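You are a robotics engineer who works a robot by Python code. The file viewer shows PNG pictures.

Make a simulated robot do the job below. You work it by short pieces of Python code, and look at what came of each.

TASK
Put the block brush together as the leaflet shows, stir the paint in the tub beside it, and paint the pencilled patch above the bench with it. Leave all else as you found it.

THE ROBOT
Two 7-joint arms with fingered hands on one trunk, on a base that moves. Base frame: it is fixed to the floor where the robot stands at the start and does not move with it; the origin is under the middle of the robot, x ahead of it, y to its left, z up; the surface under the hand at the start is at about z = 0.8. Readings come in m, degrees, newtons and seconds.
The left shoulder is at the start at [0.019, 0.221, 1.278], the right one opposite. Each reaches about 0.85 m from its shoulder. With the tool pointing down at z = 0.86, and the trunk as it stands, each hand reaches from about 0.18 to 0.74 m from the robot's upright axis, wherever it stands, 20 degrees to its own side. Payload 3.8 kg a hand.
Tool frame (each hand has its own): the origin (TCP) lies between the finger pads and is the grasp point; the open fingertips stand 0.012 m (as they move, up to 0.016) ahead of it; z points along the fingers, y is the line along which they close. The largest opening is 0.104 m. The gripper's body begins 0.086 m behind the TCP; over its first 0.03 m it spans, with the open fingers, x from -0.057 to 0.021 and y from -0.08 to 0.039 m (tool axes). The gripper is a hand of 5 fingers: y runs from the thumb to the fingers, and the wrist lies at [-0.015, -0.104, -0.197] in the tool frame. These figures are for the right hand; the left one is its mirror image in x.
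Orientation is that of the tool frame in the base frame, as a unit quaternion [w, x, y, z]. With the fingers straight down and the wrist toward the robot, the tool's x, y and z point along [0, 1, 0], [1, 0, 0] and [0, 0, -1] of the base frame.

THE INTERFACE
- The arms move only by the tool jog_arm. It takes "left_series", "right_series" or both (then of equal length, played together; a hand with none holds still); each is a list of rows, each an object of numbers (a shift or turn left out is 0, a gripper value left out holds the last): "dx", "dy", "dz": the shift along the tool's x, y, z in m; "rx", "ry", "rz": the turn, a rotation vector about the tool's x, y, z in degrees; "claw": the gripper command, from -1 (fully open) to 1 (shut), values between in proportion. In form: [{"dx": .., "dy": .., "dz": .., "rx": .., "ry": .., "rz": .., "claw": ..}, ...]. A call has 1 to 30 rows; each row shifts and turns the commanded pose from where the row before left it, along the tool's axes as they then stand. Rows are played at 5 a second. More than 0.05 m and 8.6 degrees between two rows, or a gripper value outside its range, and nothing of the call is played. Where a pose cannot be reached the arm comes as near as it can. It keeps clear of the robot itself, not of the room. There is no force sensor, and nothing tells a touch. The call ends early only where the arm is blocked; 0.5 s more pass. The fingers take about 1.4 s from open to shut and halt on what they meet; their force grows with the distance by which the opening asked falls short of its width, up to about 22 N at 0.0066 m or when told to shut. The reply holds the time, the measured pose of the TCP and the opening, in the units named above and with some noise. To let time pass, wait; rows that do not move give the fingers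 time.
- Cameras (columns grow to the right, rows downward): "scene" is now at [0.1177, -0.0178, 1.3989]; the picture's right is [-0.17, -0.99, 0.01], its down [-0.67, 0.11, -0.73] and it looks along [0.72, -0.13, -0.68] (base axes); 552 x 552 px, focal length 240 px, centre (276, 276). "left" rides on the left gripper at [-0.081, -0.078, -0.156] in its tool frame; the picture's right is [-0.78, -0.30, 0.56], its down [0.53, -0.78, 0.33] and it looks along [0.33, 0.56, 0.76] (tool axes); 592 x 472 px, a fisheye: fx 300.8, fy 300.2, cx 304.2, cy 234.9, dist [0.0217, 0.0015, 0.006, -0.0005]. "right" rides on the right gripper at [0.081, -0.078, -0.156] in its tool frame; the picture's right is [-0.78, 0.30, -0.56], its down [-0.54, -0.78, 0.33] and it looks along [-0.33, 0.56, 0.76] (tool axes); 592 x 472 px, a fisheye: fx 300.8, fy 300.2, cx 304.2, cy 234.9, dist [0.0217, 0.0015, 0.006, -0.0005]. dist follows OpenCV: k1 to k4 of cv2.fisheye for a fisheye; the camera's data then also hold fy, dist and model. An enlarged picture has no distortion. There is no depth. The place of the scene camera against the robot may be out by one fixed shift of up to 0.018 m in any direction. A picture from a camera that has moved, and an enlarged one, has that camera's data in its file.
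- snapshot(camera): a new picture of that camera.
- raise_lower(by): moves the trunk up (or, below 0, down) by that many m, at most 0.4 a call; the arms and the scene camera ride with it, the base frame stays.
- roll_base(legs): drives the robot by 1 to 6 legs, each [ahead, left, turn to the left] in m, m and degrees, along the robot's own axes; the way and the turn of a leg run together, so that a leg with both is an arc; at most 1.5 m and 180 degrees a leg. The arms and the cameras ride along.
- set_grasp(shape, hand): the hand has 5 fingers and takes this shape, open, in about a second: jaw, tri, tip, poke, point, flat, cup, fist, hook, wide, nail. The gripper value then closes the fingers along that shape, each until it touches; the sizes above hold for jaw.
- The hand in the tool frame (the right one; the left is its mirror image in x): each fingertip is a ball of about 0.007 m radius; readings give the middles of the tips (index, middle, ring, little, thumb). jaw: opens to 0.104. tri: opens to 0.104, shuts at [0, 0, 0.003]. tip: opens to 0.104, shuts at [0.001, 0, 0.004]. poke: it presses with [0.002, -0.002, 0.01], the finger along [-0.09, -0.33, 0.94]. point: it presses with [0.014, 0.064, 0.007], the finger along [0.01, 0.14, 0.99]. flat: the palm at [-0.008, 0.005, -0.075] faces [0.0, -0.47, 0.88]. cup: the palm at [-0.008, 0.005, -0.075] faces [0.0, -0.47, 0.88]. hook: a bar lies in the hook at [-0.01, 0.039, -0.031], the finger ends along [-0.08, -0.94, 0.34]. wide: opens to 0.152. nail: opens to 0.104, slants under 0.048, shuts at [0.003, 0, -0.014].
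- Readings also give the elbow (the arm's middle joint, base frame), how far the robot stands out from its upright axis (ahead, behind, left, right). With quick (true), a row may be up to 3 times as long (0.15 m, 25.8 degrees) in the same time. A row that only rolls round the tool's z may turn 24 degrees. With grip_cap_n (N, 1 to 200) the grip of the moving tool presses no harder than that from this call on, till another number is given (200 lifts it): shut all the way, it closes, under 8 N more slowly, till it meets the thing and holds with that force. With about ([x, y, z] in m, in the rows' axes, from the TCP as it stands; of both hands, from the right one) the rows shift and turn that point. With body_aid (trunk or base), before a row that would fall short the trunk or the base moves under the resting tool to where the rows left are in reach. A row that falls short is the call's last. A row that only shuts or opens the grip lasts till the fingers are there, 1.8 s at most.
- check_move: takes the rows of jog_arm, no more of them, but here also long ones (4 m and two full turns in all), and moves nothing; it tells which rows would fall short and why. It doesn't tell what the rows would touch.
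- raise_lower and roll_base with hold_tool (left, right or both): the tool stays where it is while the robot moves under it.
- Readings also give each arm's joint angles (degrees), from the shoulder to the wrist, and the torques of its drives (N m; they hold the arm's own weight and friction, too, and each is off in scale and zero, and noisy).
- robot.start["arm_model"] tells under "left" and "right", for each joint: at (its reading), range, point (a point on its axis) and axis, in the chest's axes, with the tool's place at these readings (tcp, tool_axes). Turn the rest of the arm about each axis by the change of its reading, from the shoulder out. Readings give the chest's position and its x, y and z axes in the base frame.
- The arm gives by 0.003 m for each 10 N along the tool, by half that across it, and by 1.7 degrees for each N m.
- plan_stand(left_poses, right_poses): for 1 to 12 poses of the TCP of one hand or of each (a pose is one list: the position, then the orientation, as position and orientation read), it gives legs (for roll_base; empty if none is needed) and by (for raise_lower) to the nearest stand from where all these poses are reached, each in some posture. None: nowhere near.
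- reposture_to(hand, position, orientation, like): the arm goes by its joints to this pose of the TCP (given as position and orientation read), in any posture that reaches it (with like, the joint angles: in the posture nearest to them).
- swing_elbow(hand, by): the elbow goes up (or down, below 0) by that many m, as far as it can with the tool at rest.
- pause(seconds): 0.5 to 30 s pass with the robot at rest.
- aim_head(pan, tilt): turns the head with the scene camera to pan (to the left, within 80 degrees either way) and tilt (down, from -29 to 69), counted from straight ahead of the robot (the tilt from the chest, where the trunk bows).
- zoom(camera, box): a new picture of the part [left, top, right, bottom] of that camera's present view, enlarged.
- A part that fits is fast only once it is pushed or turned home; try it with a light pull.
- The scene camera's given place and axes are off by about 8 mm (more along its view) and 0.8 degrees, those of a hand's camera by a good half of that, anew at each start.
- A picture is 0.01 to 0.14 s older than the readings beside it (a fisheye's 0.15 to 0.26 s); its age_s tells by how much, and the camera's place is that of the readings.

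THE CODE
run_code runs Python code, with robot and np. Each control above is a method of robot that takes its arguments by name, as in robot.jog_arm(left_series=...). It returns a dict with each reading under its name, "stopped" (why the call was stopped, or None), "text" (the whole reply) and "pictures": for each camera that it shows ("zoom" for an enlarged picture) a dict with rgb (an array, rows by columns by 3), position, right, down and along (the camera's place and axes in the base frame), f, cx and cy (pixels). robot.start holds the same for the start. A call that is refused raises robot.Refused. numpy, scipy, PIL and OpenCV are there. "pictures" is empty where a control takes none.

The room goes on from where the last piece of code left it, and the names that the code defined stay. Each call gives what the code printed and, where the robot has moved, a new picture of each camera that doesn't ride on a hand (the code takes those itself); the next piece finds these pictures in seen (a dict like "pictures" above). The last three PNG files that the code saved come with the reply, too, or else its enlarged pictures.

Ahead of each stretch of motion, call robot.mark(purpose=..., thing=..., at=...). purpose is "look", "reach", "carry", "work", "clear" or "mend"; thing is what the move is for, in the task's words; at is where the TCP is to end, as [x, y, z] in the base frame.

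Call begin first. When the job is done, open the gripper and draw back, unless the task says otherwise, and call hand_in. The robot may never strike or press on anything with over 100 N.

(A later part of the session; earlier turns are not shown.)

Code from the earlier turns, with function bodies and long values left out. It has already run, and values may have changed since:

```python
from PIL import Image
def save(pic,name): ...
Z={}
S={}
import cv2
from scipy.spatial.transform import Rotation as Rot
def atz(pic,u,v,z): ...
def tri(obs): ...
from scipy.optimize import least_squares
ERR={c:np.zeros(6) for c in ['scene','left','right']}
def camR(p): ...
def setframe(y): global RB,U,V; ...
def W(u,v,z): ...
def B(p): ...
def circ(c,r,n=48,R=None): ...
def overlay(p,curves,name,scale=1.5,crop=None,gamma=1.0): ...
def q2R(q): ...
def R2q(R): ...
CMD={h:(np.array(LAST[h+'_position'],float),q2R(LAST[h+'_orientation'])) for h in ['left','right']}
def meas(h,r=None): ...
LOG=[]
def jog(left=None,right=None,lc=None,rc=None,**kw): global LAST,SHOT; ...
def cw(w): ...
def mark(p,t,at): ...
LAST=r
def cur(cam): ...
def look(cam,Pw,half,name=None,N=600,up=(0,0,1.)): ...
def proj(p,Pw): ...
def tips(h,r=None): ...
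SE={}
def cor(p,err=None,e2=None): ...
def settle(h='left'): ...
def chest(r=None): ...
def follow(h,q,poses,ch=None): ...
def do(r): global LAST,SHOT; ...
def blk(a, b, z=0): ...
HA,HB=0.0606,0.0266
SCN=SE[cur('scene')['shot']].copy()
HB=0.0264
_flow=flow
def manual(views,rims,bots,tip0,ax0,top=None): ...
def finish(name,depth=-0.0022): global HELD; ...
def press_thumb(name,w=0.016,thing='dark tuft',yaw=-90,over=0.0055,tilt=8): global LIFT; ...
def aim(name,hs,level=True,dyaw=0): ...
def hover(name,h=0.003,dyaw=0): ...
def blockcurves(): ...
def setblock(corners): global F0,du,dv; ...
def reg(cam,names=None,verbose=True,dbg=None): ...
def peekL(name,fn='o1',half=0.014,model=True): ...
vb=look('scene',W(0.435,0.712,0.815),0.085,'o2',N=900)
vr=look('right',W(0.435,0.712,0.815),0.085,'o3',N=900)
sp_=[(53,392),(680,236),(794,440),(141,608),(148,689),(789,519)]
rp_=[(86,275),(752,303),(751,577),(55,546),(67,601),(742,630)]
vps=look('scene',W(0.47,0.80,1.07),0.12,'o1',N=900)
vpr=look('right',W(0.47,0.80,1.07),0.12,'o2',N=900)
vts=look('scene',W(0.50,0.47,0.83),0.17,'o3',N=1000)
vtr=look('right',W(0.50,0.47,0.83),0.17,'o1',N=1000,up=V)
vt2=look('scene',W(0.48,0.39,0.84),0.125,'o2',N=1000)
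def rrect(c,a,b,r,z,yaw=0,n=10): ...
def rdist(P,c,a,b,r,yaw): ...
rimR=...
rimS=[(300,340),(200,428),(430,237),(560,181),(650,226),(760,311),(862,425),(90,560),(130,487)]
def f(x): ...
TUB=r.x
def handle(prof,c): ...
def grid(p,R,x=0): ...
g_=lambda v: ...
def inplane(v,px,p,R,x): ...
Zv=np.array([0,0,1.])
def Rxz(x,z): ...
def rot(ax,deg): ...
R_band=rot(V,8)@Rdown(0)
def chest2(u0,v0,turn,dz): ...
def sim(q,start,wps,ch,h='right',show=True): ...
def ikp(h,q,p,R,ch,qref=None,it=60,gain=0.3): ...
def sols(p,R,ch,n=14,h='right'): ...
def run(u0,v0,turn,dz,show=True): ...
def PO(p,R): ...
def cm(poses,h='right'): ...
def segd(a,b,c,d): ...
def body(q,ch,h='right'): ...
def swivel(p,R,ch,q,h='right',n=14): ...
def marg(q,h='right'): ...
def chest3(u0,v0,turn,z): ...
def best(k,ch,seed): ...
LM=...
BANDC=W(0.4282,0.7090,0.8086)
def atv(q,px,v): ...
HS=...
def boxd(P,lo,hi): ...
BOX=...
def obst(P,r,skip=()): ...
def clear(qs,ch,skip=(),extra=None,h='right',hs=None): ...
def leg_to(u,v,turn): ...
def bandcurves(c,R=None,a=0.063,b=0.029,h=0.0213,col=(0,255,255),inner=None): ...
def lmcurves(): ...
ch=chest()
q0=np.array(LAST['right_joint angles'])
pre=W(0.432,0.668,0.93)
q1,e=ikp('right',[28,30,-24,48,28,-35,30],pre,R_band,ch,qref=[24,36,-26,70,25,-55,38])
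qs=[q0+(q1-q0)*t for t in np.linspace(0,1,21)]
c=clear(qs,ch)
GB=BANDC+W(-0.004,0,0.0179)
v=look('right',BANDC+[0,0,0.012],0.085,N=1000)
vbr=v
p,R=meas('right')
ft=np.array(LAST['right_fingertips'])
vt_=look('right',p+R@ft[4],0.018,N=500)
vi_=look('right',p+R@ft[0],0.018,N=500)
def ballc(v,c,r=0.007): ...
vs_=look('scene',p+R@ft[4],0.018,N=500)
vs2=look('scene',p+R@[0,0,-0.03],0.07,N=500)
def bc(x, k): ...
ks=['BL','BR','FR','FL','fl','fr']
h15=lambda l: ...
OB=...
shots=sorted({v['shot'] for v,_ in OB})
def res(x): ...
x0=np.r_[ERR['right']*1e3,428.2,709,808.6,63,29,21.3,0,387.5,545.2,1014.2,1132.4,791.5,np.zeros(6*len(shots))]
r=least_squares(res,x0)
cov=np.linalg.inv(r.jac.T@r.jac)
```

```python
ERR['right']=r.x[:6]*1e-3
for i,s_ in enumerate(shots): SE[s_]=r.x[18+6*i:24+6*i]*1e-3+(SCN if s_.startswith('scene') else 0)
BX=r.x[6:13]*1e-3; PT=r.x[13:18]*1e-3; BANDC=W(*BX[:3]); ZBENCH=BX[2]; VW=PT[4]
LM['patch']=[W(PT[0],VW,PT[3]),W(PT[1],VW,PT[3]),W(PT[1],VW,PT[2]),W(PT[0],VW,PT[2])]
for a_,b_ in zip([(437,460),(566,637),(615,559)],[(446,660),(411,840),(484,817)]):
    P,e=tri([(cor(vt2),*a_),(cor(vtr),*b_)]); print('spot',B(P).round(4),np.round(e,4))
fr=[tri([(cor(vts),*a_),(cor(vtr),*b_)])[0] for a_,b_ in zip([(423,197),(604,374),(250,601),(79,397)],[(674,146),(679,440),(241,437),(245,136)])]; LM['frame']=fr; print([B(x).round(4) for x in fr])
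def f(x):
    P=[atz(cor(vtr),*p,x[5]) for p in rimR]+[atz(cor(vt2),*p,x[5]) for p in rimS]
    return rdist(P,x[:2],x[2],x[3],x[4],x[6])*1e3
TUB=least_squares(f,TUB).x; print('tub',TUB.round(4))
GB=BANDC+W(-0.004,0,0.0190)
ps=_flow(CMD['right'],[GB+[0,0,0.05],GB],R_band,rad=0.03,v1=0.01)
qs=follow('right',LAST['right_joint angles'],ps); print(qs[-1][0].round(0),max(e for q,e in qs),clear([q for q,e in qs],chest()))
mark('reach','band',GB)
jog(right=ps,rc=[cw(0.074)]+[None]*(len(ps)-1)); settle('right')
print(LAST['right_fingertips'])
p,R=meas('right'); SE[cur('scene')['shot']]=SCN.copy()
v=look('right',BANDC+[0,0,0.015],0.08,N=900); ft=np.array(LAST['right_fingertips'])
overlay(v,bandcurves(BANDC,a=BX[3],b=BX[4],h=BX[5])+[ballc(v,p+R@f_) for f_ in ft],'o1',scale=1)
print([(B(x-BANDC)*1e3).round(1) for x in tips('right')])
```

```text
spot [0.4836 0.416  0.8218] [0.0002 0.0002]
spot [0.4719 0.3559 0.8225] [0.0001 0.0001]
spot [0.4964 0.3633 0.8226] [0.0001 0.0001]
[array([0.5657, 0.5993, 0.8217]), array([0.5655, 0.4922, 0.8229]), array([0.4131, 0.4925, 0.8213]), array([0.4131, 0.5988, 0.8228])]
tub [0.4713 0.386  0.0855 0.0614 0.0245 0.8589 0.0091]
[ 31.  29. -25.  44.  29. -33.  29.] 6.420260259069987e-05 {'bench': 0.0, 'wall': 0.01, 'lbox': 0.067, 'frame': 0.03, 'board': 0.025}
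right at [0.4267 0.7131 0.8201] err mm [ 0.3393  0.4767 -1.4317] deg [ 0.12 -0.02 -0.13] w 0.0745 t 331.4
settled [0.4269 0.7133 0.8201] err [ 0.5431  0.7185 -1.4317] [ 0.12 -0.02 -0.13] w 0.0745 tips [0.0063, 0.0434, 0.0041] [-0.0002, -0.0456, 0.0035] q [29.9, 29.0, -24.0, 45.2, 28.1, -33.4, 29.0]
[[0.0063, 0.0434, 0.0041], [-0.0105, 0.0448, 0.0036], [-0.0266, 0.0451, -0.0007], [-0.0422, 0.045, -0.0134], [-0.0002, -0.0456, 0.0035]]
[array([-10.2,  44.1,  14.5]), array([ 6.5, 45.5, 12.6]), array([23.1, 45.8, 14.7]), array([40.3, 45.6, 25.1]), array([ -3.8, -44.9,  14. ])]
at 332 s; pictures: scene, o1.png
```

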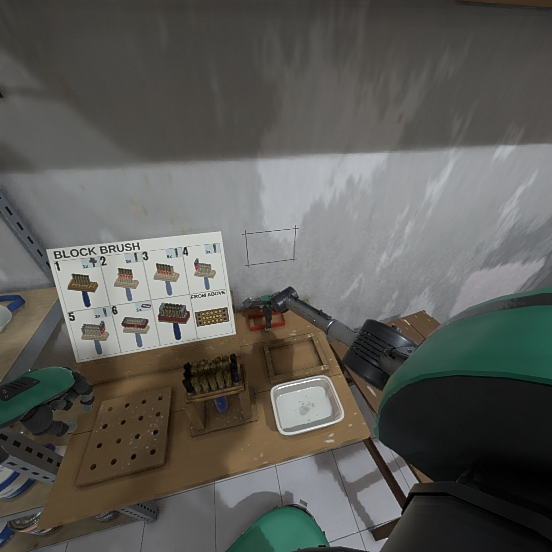

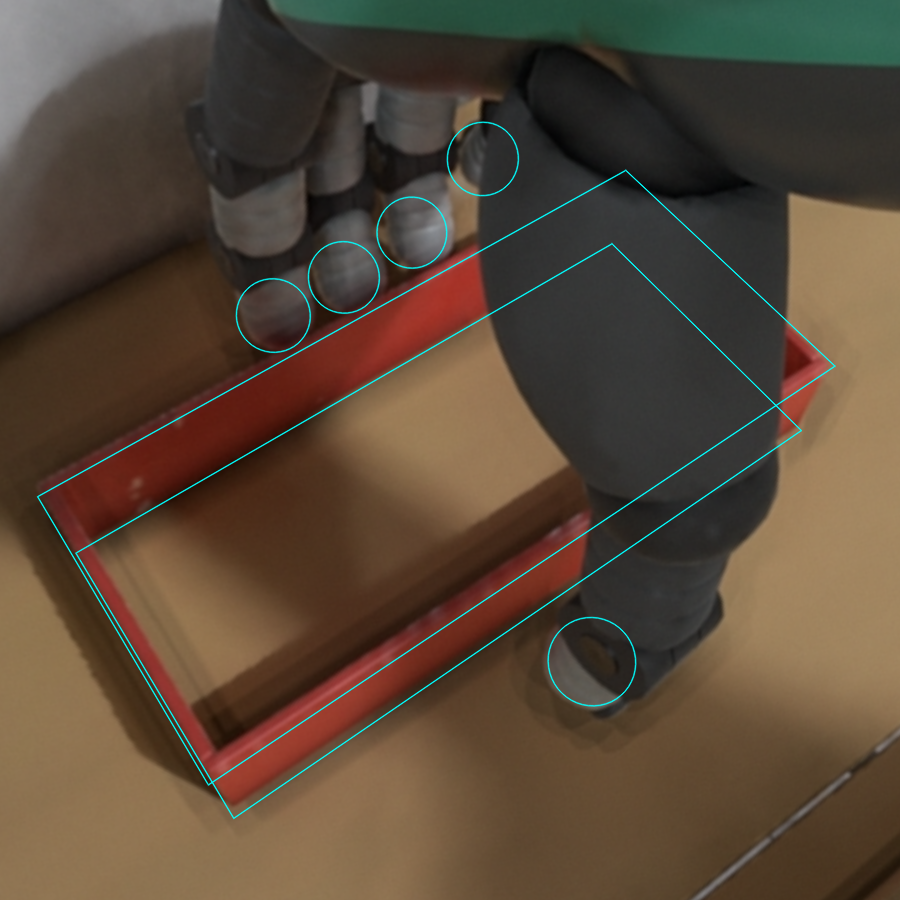

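```python
vb3=v; save(v,'o1.png')
pg,Rg=p,R
OB.append((vb3,dict(BL=(40,486),FL=(210,769),fl=(232,806),FR=(824,361))))
shots=sorted({v['shot'] for v,_ in OB})
p,R=LOG[-1][2] if False else (None,None)
sh=S[vt_['shot']]; Rp=R_band; 
p,R=W(0.4316,0.6683,0.9291),R_band; ft=np.array([[0.0051, 0.0575, 0.0024]]*4+[[-0.0003, -0.0591, 0.0017]])
x0=np.r_[ERR['right']*1e3,BX*1e3,PT*1e3,np.zeros(6*len(shots))]
r=least_squares(res,x0); print('ERR',r.x[:6].round(2),'band',r.x[6:13].round(2),'patch',r.x[13:18].round(1),'rms',np.sqrt(np.mean(r.fun**2)))
cov=np.linalg.inv(r.jac.T@r.jac); print('sd',np.sqrt(np.diag(cov))[:18].round(1)); print(shots,r.x[18:].reshape(-1,6).round(1))
```

```text
ERR [ 3.38  3.75 -4.45 -3.87  7.85 -0.55] band [430.92 713.99 800.7   63.77  29.11  22.17  -3.1 ] patch [ 389.7  549.7 1008.7 1129.1  797.8] rms 0.7227337282473598
sd [0.6 0.6 0.8 1.9 1.8 1.4 0.6 0.7 1.3 0.1 0.1 0.3 1.5 0.6 0.8 1.4 1.1 1.3]
['right283', 'right285', 'right287', 'right289', 'scene283', 'scene285'] [[-0.1  0.1  1.3 -0.3  0.1  0. ]
 [-0.8  0.  -0.7  0.8 -0.7 -0.6]
 [-0.   0.1 -0.3 -0.4  0.1  0.7]
 [-0.5  0.3 -1.1 -0.5  0.   0.1]
 [ 0.1  0.3 -1.2 -0.2  0.6  1.1]
 [ 0.1  0.1 -0.  -0.3  0.2 -0.1]]
at 332 s; pictures: o1.png
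```

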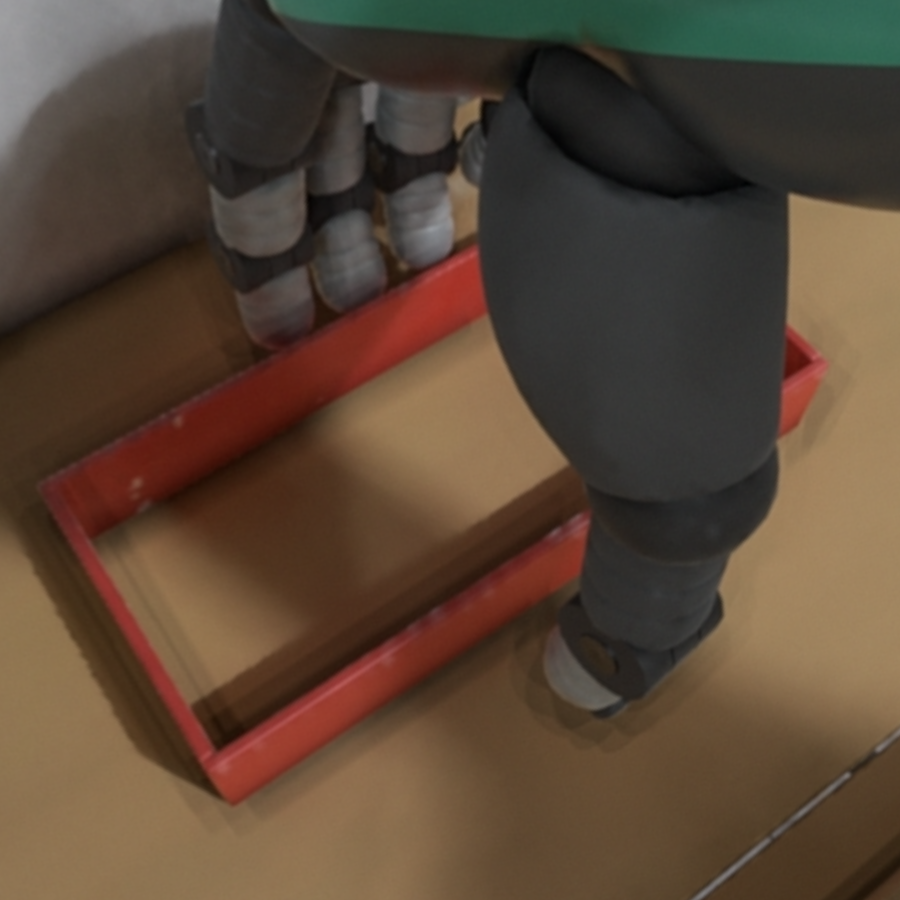

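```python
def adopt(r):
    global BX,PT,BANDC,ZBENCH,VW
    ERR['right']=r.x[:6]*1e-3
    for i,s_ in enumerate(shots): SE[s_]=r.x[18+6*i:24+6*i]*1e-3+(SCN if s_.startswith('scene') else 0)
    BX=r.x[6:13]*1e-3; PT=r.x[13:18]*1e-3; BANDC=W(*BX[:3]); ZBENCH=BX[2]; VW=PT[4]
    LM['patch']=[W(PT[0],VW,PT[3]),W(PT[1],VW,PT[3]),W(PT[1],VW,PT[2]),W(PT[0],VW,PT[2])]
adopt(r)
jog(right=[CMD['right']],rc=[cw(0.050)]); settle('right'); print(LAST['right_fingertips'])
p,R=meas('right'); ft=np.array(LAST['right_fingertips'])
v=look('right',BANDC+[0,0,0.015],0.08,N=900)
overlay(v,bandcurves(BANDC,a=BX[3],b=BX[4],h=BX[5])+[ballc(v,p+R@f_) for f_ in ft],'o1',scale=1)
print([(B(x-BANDC)*1e3).round(1) for x in tips('right')])
```

```text
right at [0.4269 0.7133 0.8203] err mm [ 0.5431  0.7185 -1.2317] deg [ 0.19 -0.11  0.02] w 0.0512 t 333.5
settled [0.4269 0.7132 0.8203] err [ 0.5991  0.5886 -1.2317] [ 0.19 -0.11  0.02] w 0.054 tips [0.0065, 0.0339, 0.0044] [0.0009, -0.0364, 0.0025] q [29.9, 29.0, -24.0, 45.3, 28.0, -33.5, 29.0]
[[0.0065, 0.0339, 0.0044], [-0.0103, 0.0341, 0.0035], [-0.0274, 0.0347, -0.0007], [-0.0436, 0.031, -0.012], [0.0009, -0.0364, 0.0025]]
[array([-11.1,  33.1,  16.2]), array([ 5.7, 33.3, 14.8]), array([23.2, 33.9, 16.6]), array([40.8, 30.2, 25.6]), array([ -5.2, -37.2,  17.1])]
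at 334 s; pictures: scene, o1.png
```

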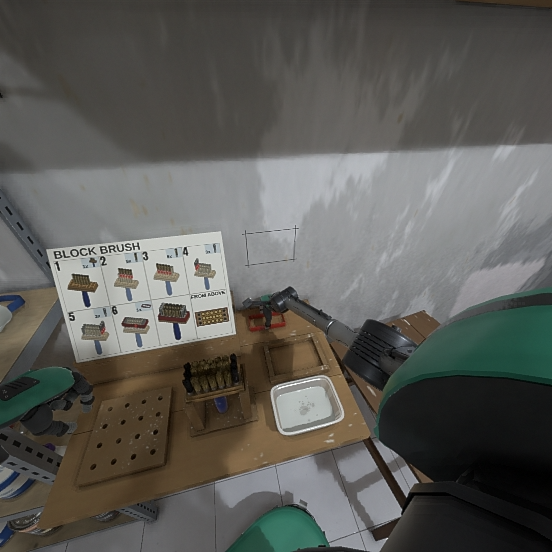

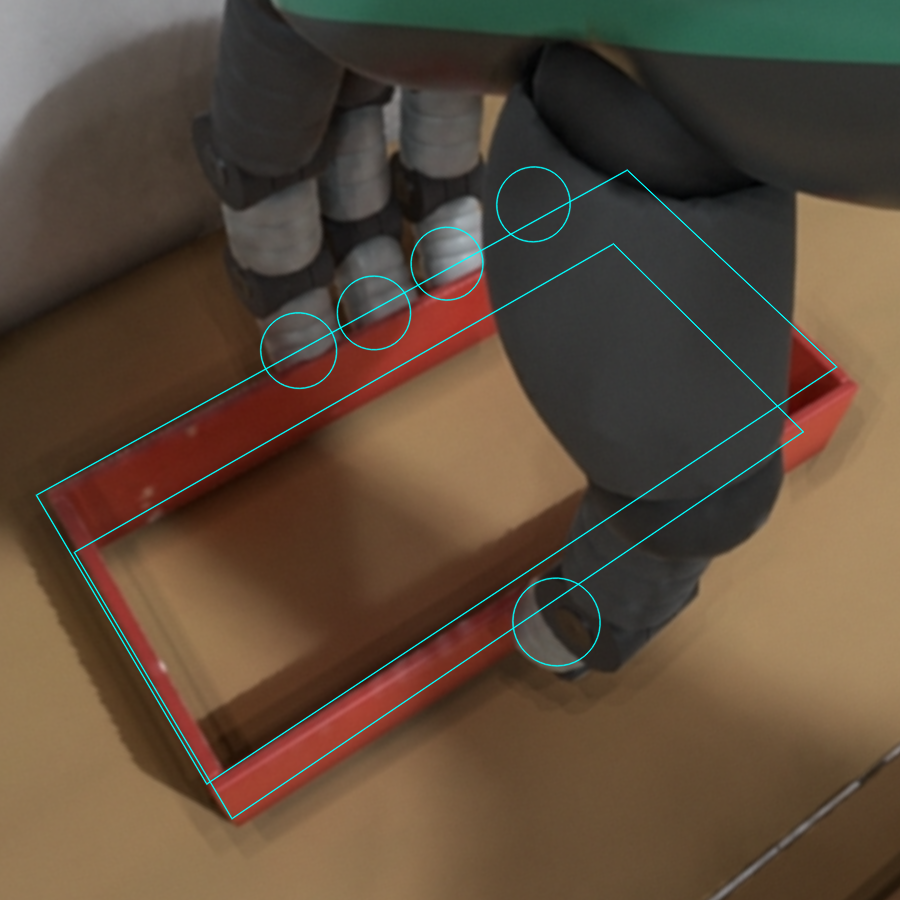

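```python
BOX['bench']=([-0.11,0.293,0.77],[0.615,0.797,0.801]); BOX['wall']=([-2,0.7975,0],[3,1.2,3]); BOX['tub']=([0.385,0.324,0.8],[0.557,0.448,0.858]); BOX['frame']=([0.397,0.476,0.8],[0.582,0.615,0.822])
vbh=v
HSg=HS.copy(); HSg[:3,1]=0.035; HSg[3,1]=-0.036; HSg[4:6,1]=0.035; HSg[6,1]=-0.038
bsp=np.array([np.r_[R_band.T@W(a*0.064+0.004,b*0.029,-0.009),0.011] for a in(-1,0,1) for b in (-1,1)])
end=blk(0,0)+W(-0.004,0.001,0); end[2]=1.058
st=CMD['right']; b=B(st[0])
ps=_flow(st,[W(b[0],b[1],0.90),W(0.40,0.56,1.06),end],R_band,rad=[0.04,0.08],v0=0.01,v1=0.015)
qs=follow('right',LAST['right_joint angles'],ps); print(len(ps),qs[-1][0].round(0),max(e for q,e in qs),clear([q for q,e in qs][3:],chest(),extra=bsp,hs=HSg))
print(cm(ps))
```

```text
13 [  15.   33.  -36.  132.    5. -100.   71.] 6.500664394955174e-05 {'wall': 0.067, 'lbox': 0.028, 'head': 0.01, 'board': 0.024}
every row is in reach
right fingertips at the last pose, as now bent (base frame): [[0.529, -0.057, 1.055], [0.535, -0.073, 1.052], [0.542, -0.088, 1.054], [0.545, -0.105, 1.064], [0.466, -0.089, 1.055]]
at 334 s; pictures: scene
```

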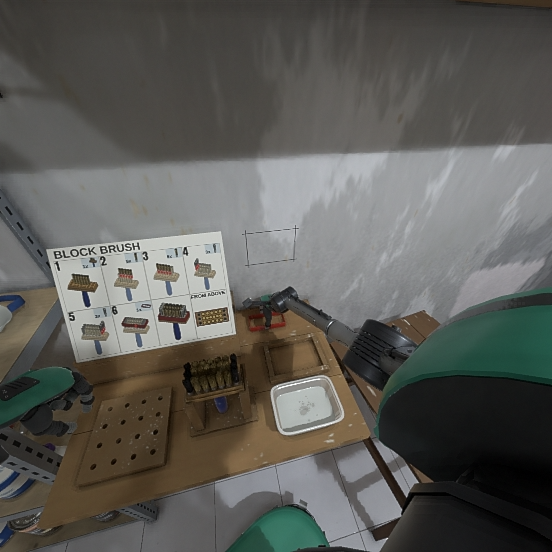

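```python
end[2]=1.066
ps=_flow(st,[W(b[0]+0.006,b[1]-0.006,0.90),W(0.405,0.55,1.075),end],R_band,rad=[0.04,0.08],v0=0.01,v1=0.015)
mark('carry','band',np.r_[end[:2],0.976])
jog(right=ps); settle('right'); print(LAST['right_fingertips'])
SE[cur('scene')['shot']]=SCN.copy()
C=blk(0,0,0.045)
VS={c_:look(c_,C,0.088,N=1000) for c_ in ('scene','left','right')}
for k,c_ in enumerate(VS): save(VS[c_],'o%d.png'%(k+1))
```

```text
right at [0.2559 0.4377 1.0676] err mm [0.7969 1.1027 1.6   ] deg [-0.14 -0.05 -0.11] w 0.0536 t 337.3
settled [0.256  0.4378 1.0673] err [0.9268 1.1587 1.3   ] [-0.23 -0.11 -0.11] w 0.0536 tips [0.0065, 0.0339, 0.0044] [0.0009, -0.0364, 0.0025] q [16.5, 33.1, -36.0, 132.3, 6.1, -102.1, 71.2]
[[0.0065, 0.0339, 0.0044], [-0.0103, 0.0341, 0.0035], [-0.0274, 0.0347, -0.0007], [-0.0414, 0.0305, -0.0121], [0.0009, -0.0364, 0.0025]]
at 338 s; pictures: scene, o1.png, o2.png, o3.png
```

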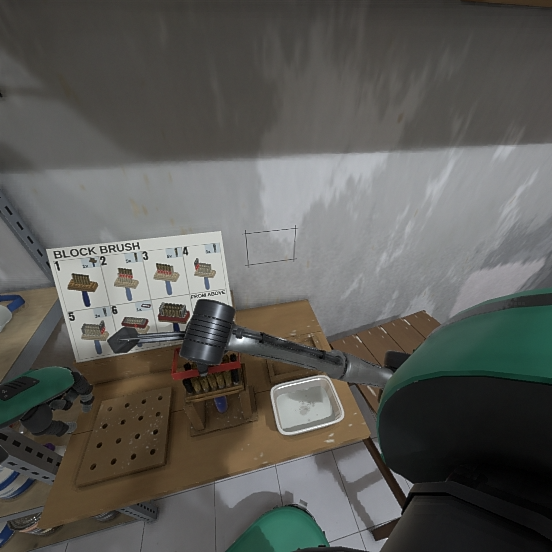

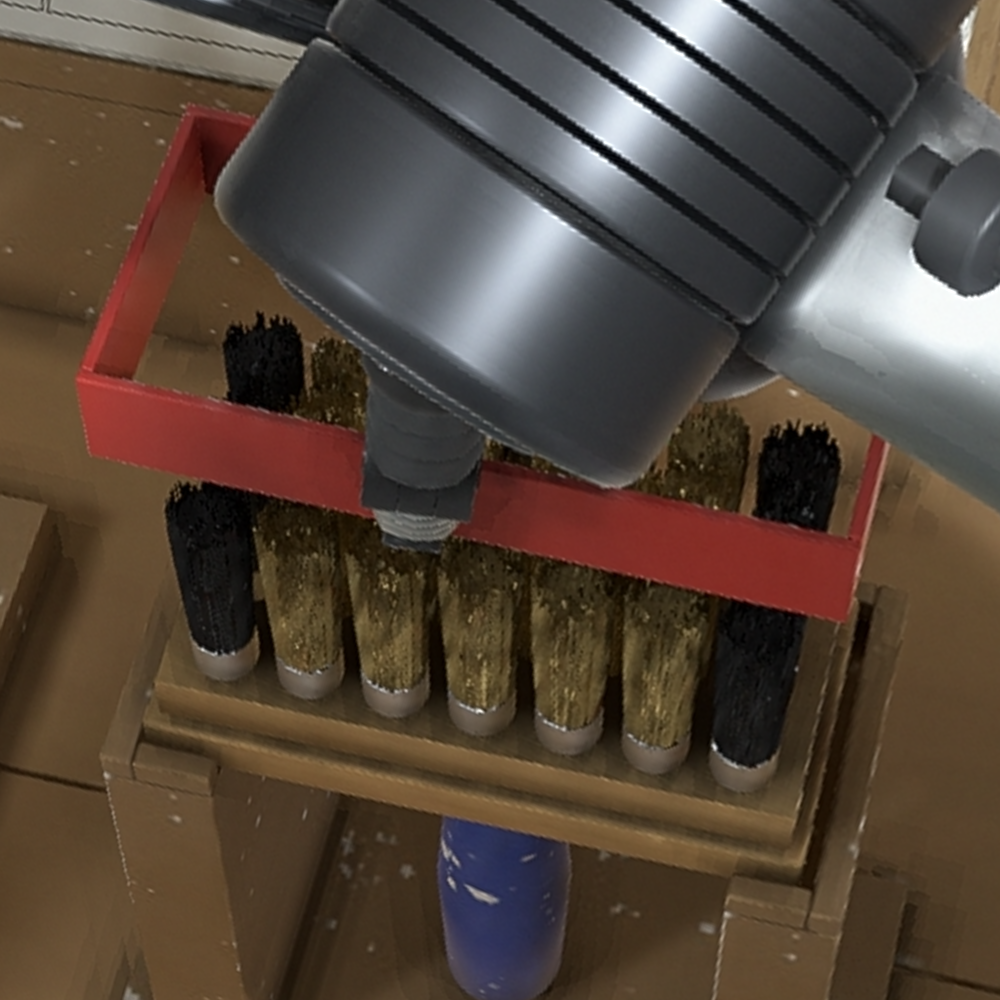

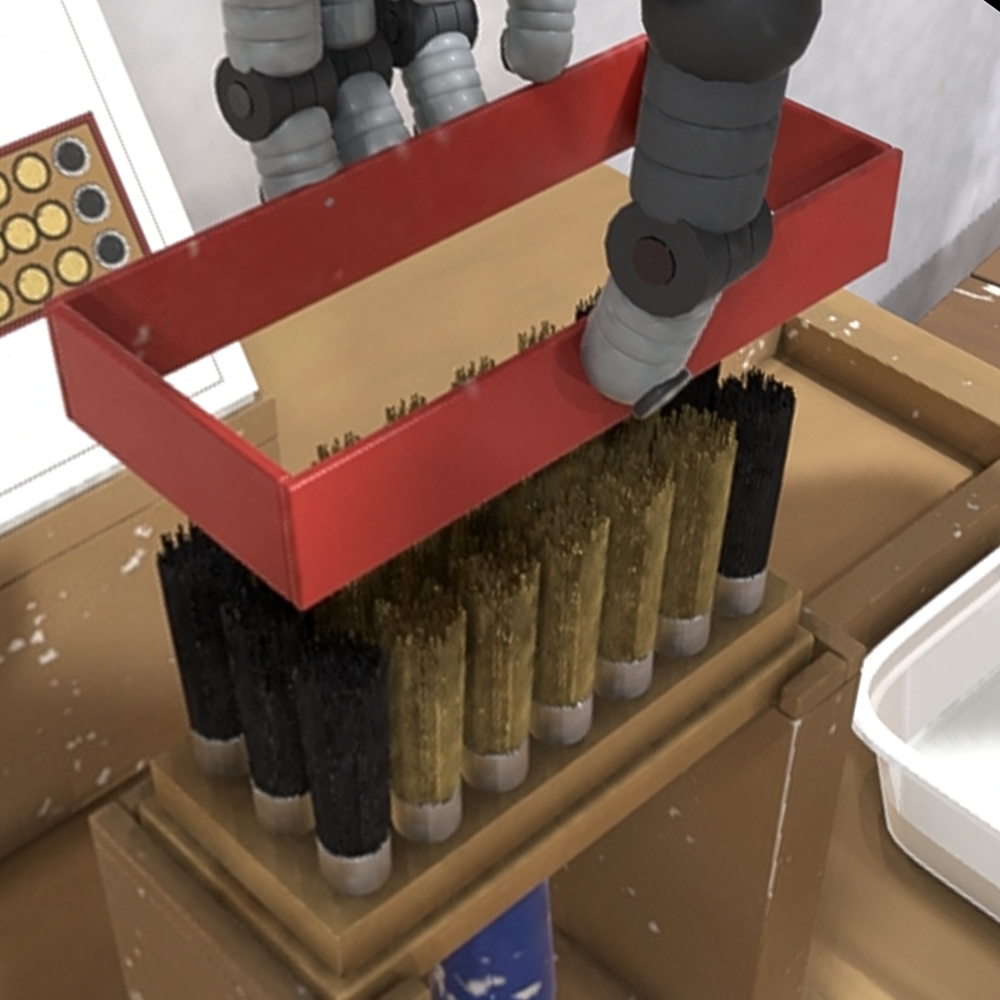

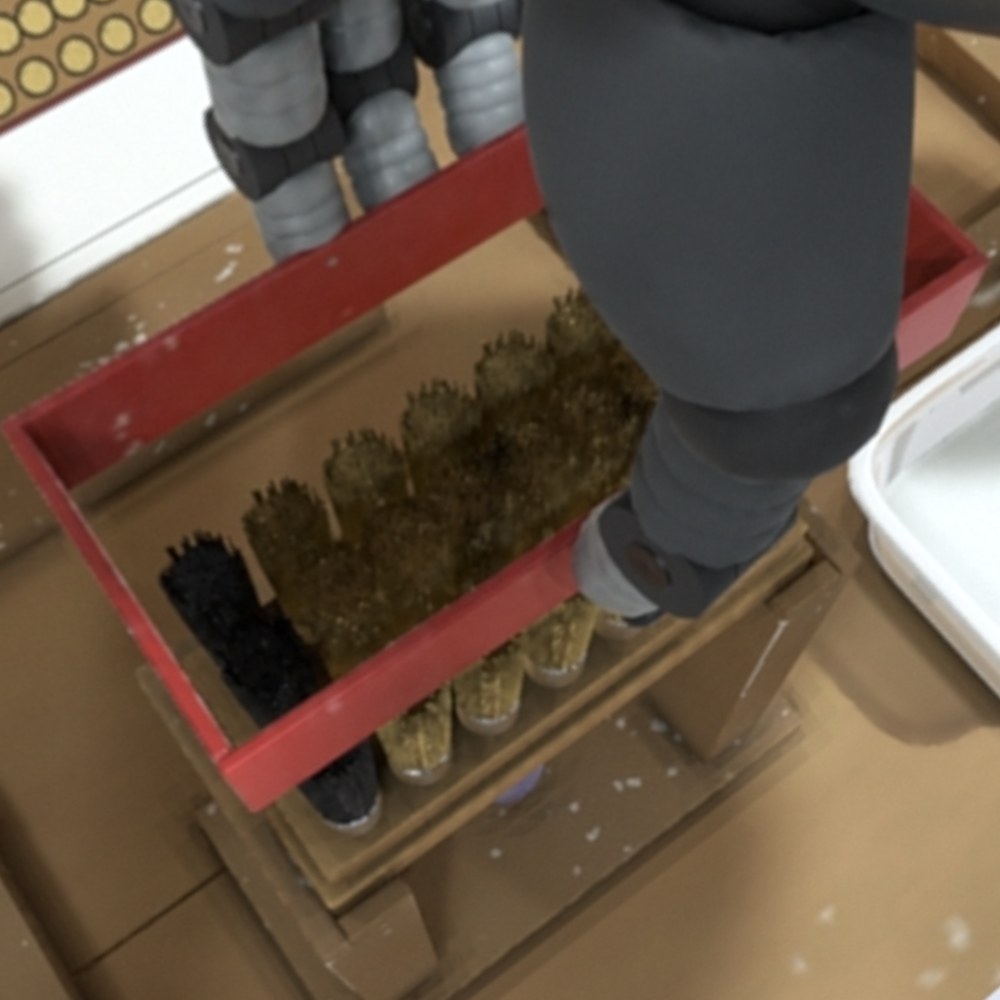

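```python
KK={'BL':(-1,1,1),'BR':(1,1,1),'FR':(1,-1,1),'FL':(-1,-1,1),'fl':(-1,-1,0),'fr':(1,-1,0),'bl':(-1,1,0),'br':(1,1,0)}
BD=np.array([0.0636,0.029,0.022])
def blkR():
    eu=blk(1.,0)-blk(0,0); return np.stack([eu,np.cross(Zv,eu),Zv],1)
def fitband(VS,bl,bd,x0=None,free_dims=False,sig=0.25):
    cams=list(VS); Rb=blkR(); C=blk(0,0)
    def pose(x): return C+Rb@x[:3]*1e-3,Rb@Rot.from_rotvec(np.radians(x[3:6])).as_matrix()
    def f(x):
        c,R=pose(x); d=x[6:9]*1e-3; out=list((x[6:9]-BD*1e3)/(0.5 if free_dims else 0.02))
        for i,cam in enumerate(cams):
            v=VS[cam]; e=x[9+6*i:15+6*i]; q=cor(v,ERR[cam]+(SCN if cam=='scene' else 0)+e*1e-3); out+=list(e/np.array([1.2,1.2,1.2,2,2,2]))
            for k,px in bl[cam].items():
                P=blk(KK[k][0]*HA,KK[k][1]*HB); out+=list((proj(q,P)[0]-px)*np.linalg.norm(P-q['position'])/v['f']*1e3/sig)
            for k,px in bd[cam].items():
                P=c+R@(np.array(KK[k])*d); out+=list((proj(q,P)[0]-px)*np.linalg.norm(P-q['position'])/v['f']*1e3/sig)
        return np.array(out)
    r=least_squares(f,np.r_[x0 if x0 is not None else [0,0,78,0,0,0],BD*1e3,np.zeros(6*len(cams))],loss='soft_l1',f_scale=1.5)
    sd=np.sqrt(np.diag(np.linalg.inv(r.jac.T@r.jac)))
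    print('band bottom centre mm',r.x[:3].round(2),'rot deg',r.x[3:6].round(2),'dims',r.x[6:9].round(2),'rms %.2f'%np.sqrt(np.mean(r.fun**2)),'sd',sd[:6].round(2)); print(r.x[9:].reshape(-1,6).round(1))
    for i,cam in enumerate(cams): SE[VS[cam]['shot']]=(SCN if cam=='scene' else 0)+r.x[9+6*i:15+6*i]*1e-3
    return pose(r.x)+(r.x[6:9]*1e-3,)
bl={'scene':dict(FL=(155,680),FR=(797,818)),'left':dict(FL=(340,936),FR=(803,591),BL=(152,764)),'right':dict(FL=(323,874))}
bd={'scene':dict(BL=(188,104),FL=(78,379),fl=(88,455),FR=(864,543),fr=(848,622)),'left':dict(BL=(47,304),bl=(68,416),FL=(291,487),fl=(303,612),FR=(903,148),fr=(887,260)),'right':dict(BL=(3,422),FL=(222,770),fl=(252,812),FR=(988,260),fr=(950,338))}
cB,RBd,dims=fitband(VS,bl,bd,free_dims=True)
def showband(VS,c,R,inner=0.0022):
    for k,c_ in enumerate(VS): overlay(VS[c_],bandcurves(c,R,*BD,inner=inner)+[blockcurves()[0]],'o%d.png'[:-4]%(k+1),scale=1)
BD=dims; showband(VS,cB,RBd)
```

```text
band bottom centre mm [ 0.69 -1.18 79.49] rot deg [-0.96 -0.01 -0.77] dims [63.58 29.4  21.57] rms 0.95 sd [0.22 0.3  0.41 0.36 0.2  0.14]
[[-0.8  0.8 -0.3 -0.6  0.8  3.3]
 [ 1.1  0.3  0.   0.7  0.1  2.4]
 [ 0.4 -0.4 -0.3  0.4 -1.4 -4.7]]
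at 338 s; pictures: o1.png, o2.png, o3.png
```

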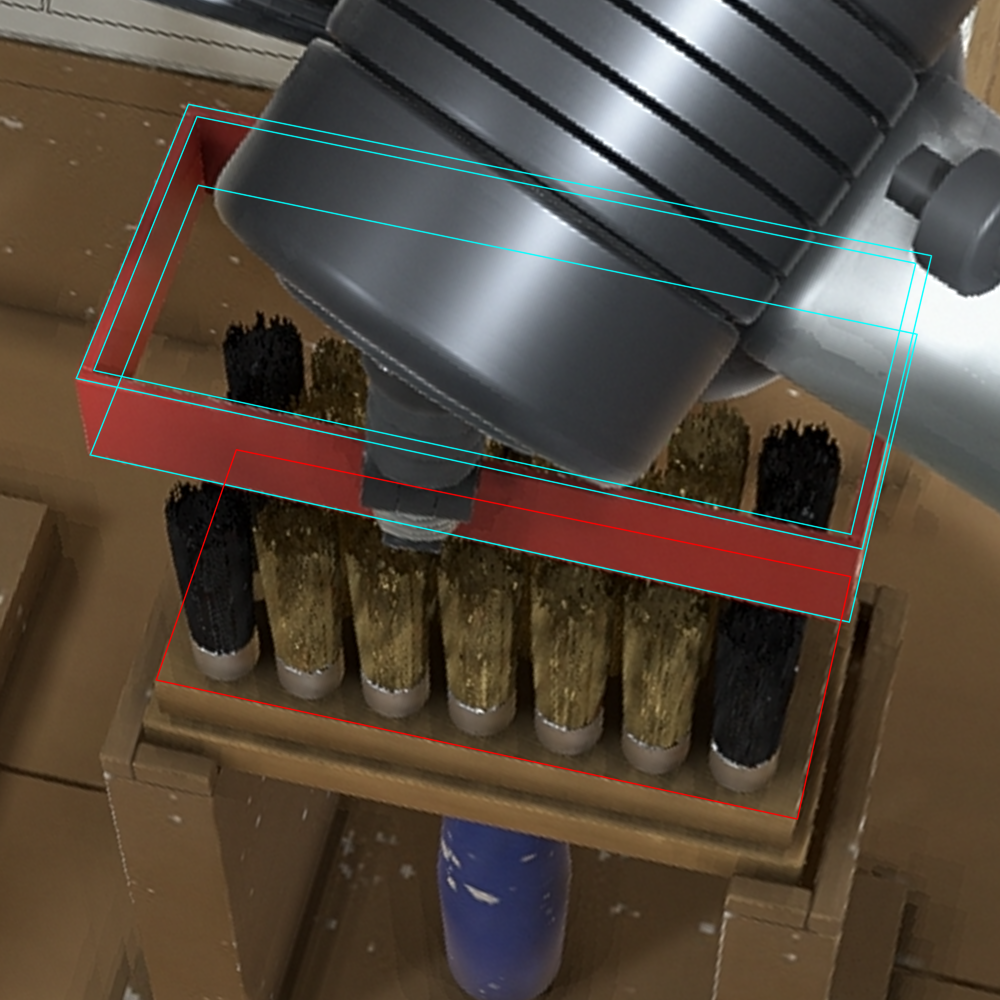

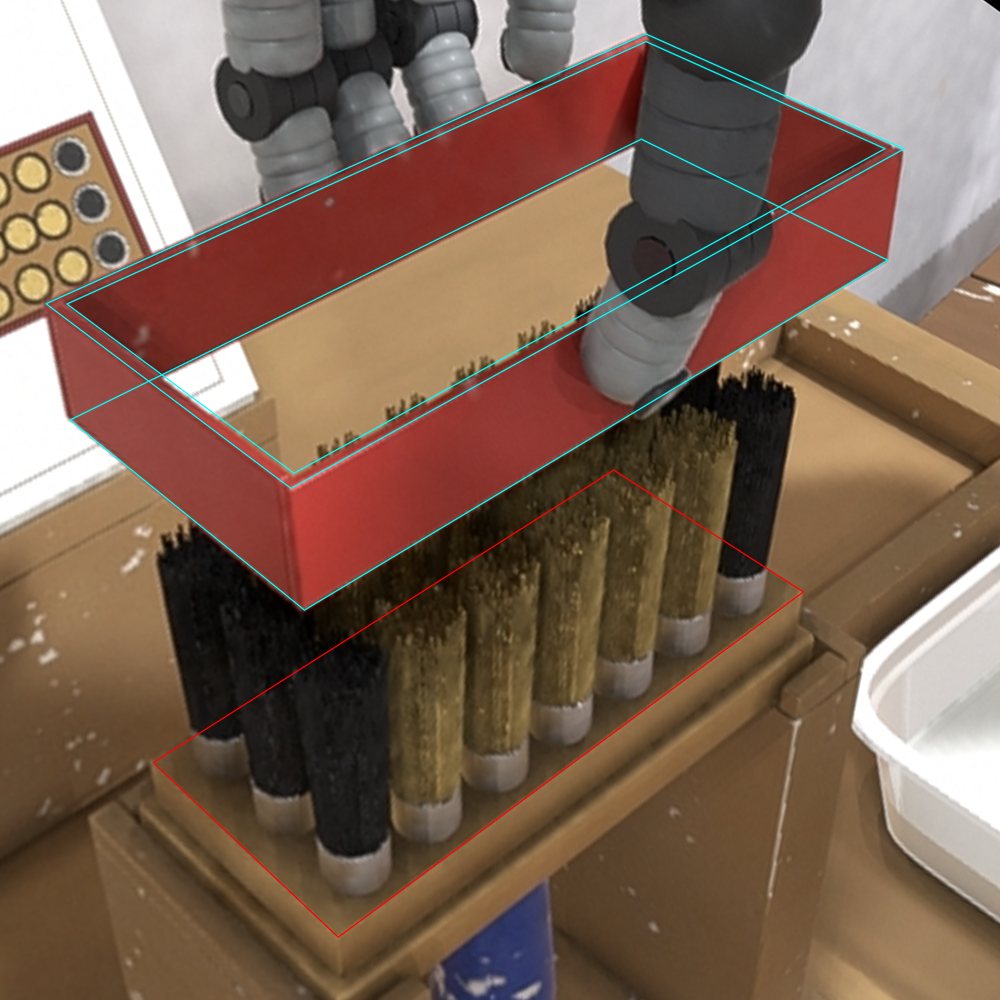

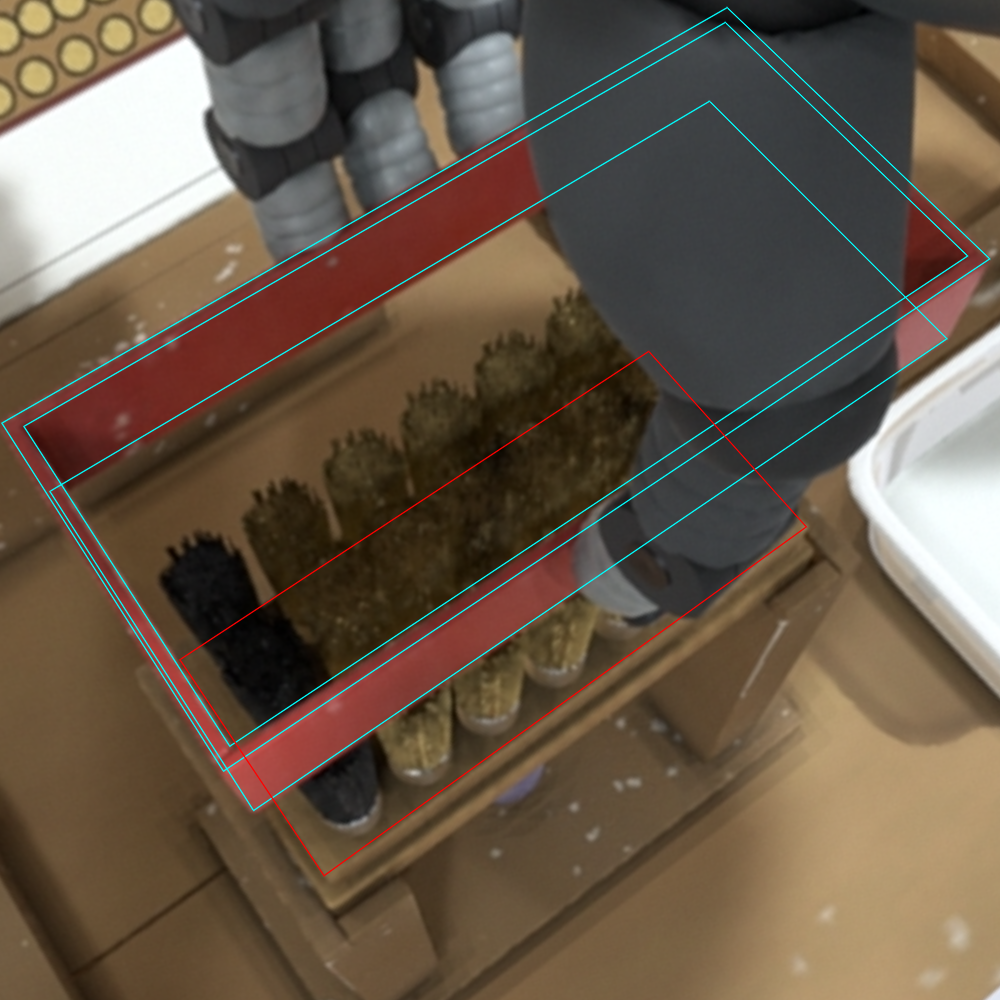

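```python
def bandmove(c,R,tgts,h='right'):
    """tgts: list of (x,y,z mm in block frame, rx,ry,rz deg) for the band's bottom centre"""
    p,Rt=CMD[h]; pm,_=meas(h); Rb=blkR(); ps=[]
    for t in tgts:
        c2=blk(0,0)+Rb@np.array(t[:3])*1e-3; R2=Rb@Rot.from_rotvec(np.radians(t[3:])).as_matrix(); dR=R2@R.T
        ps.append((c2+dR@(pm-c)+(p-pm),dR@Rt))
    return ps
def bandviews(z,half=0.08):
    SE[cur('scene')['shot']]=SCN.copy(); C=blk(0,0,z); return {c_:look(c_,C,half,N=1000) for c_ in ('scene','left','right')}
# band pose in the right camera frame, for prediction
def remember(c,R):
    q=cor(VS['right']); Rc=camR(q); return Rc.T@(c-q['position']),Rc.T@R
BH=remember(cB,RBd); SEprev={c_:SE[VS[c_]['shot']].copy() for c_ in VS}
ps=bandmove(cB,RBd,[(0,0,66,0,0,0),(0,0,55,0,0,0)])
jog(right=ps); settle('right')
VS=bandviews(0.035,0.085)
for c_ in VS: SE[VS[c_]['shot']]=SEprev[c_].copy()
q=cor(VS['right']); cB,RBd=q['position']+camR(q)@BH[0],camR(q)@BH[1]; print((blkR().T@(cB-blk(0,0))*1e3).round(2),np.degrees(Rot.from_matrix(blkR().T@RBd).as_rotvec()).round(2))
showband(VS,cB,RBd)
```

```text
right at [0.2546 0.4376 1.0425] err mm [0.2872 0.1484 0.9342] deg [-0.07  0.17  0.13] w 0.0533 t 338.7
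settled [0.2548 0.4375 1.0426] err [0.473  0.0745 1.0342] [-0.07  0.17  0.13] w 0.0533 tips [0.0065, 0.0339, 0.0044] [0.0008, -0.0354, 0.0031] q [13.4, 34.5, -37.5, 130.9, 3.4, -96.5, 72.1]
[-0.   -1.47 54.53] [-0.06  0.15  0.13]
at 339 s; pictures: scene, o1.png, o2.png, o3.png
```

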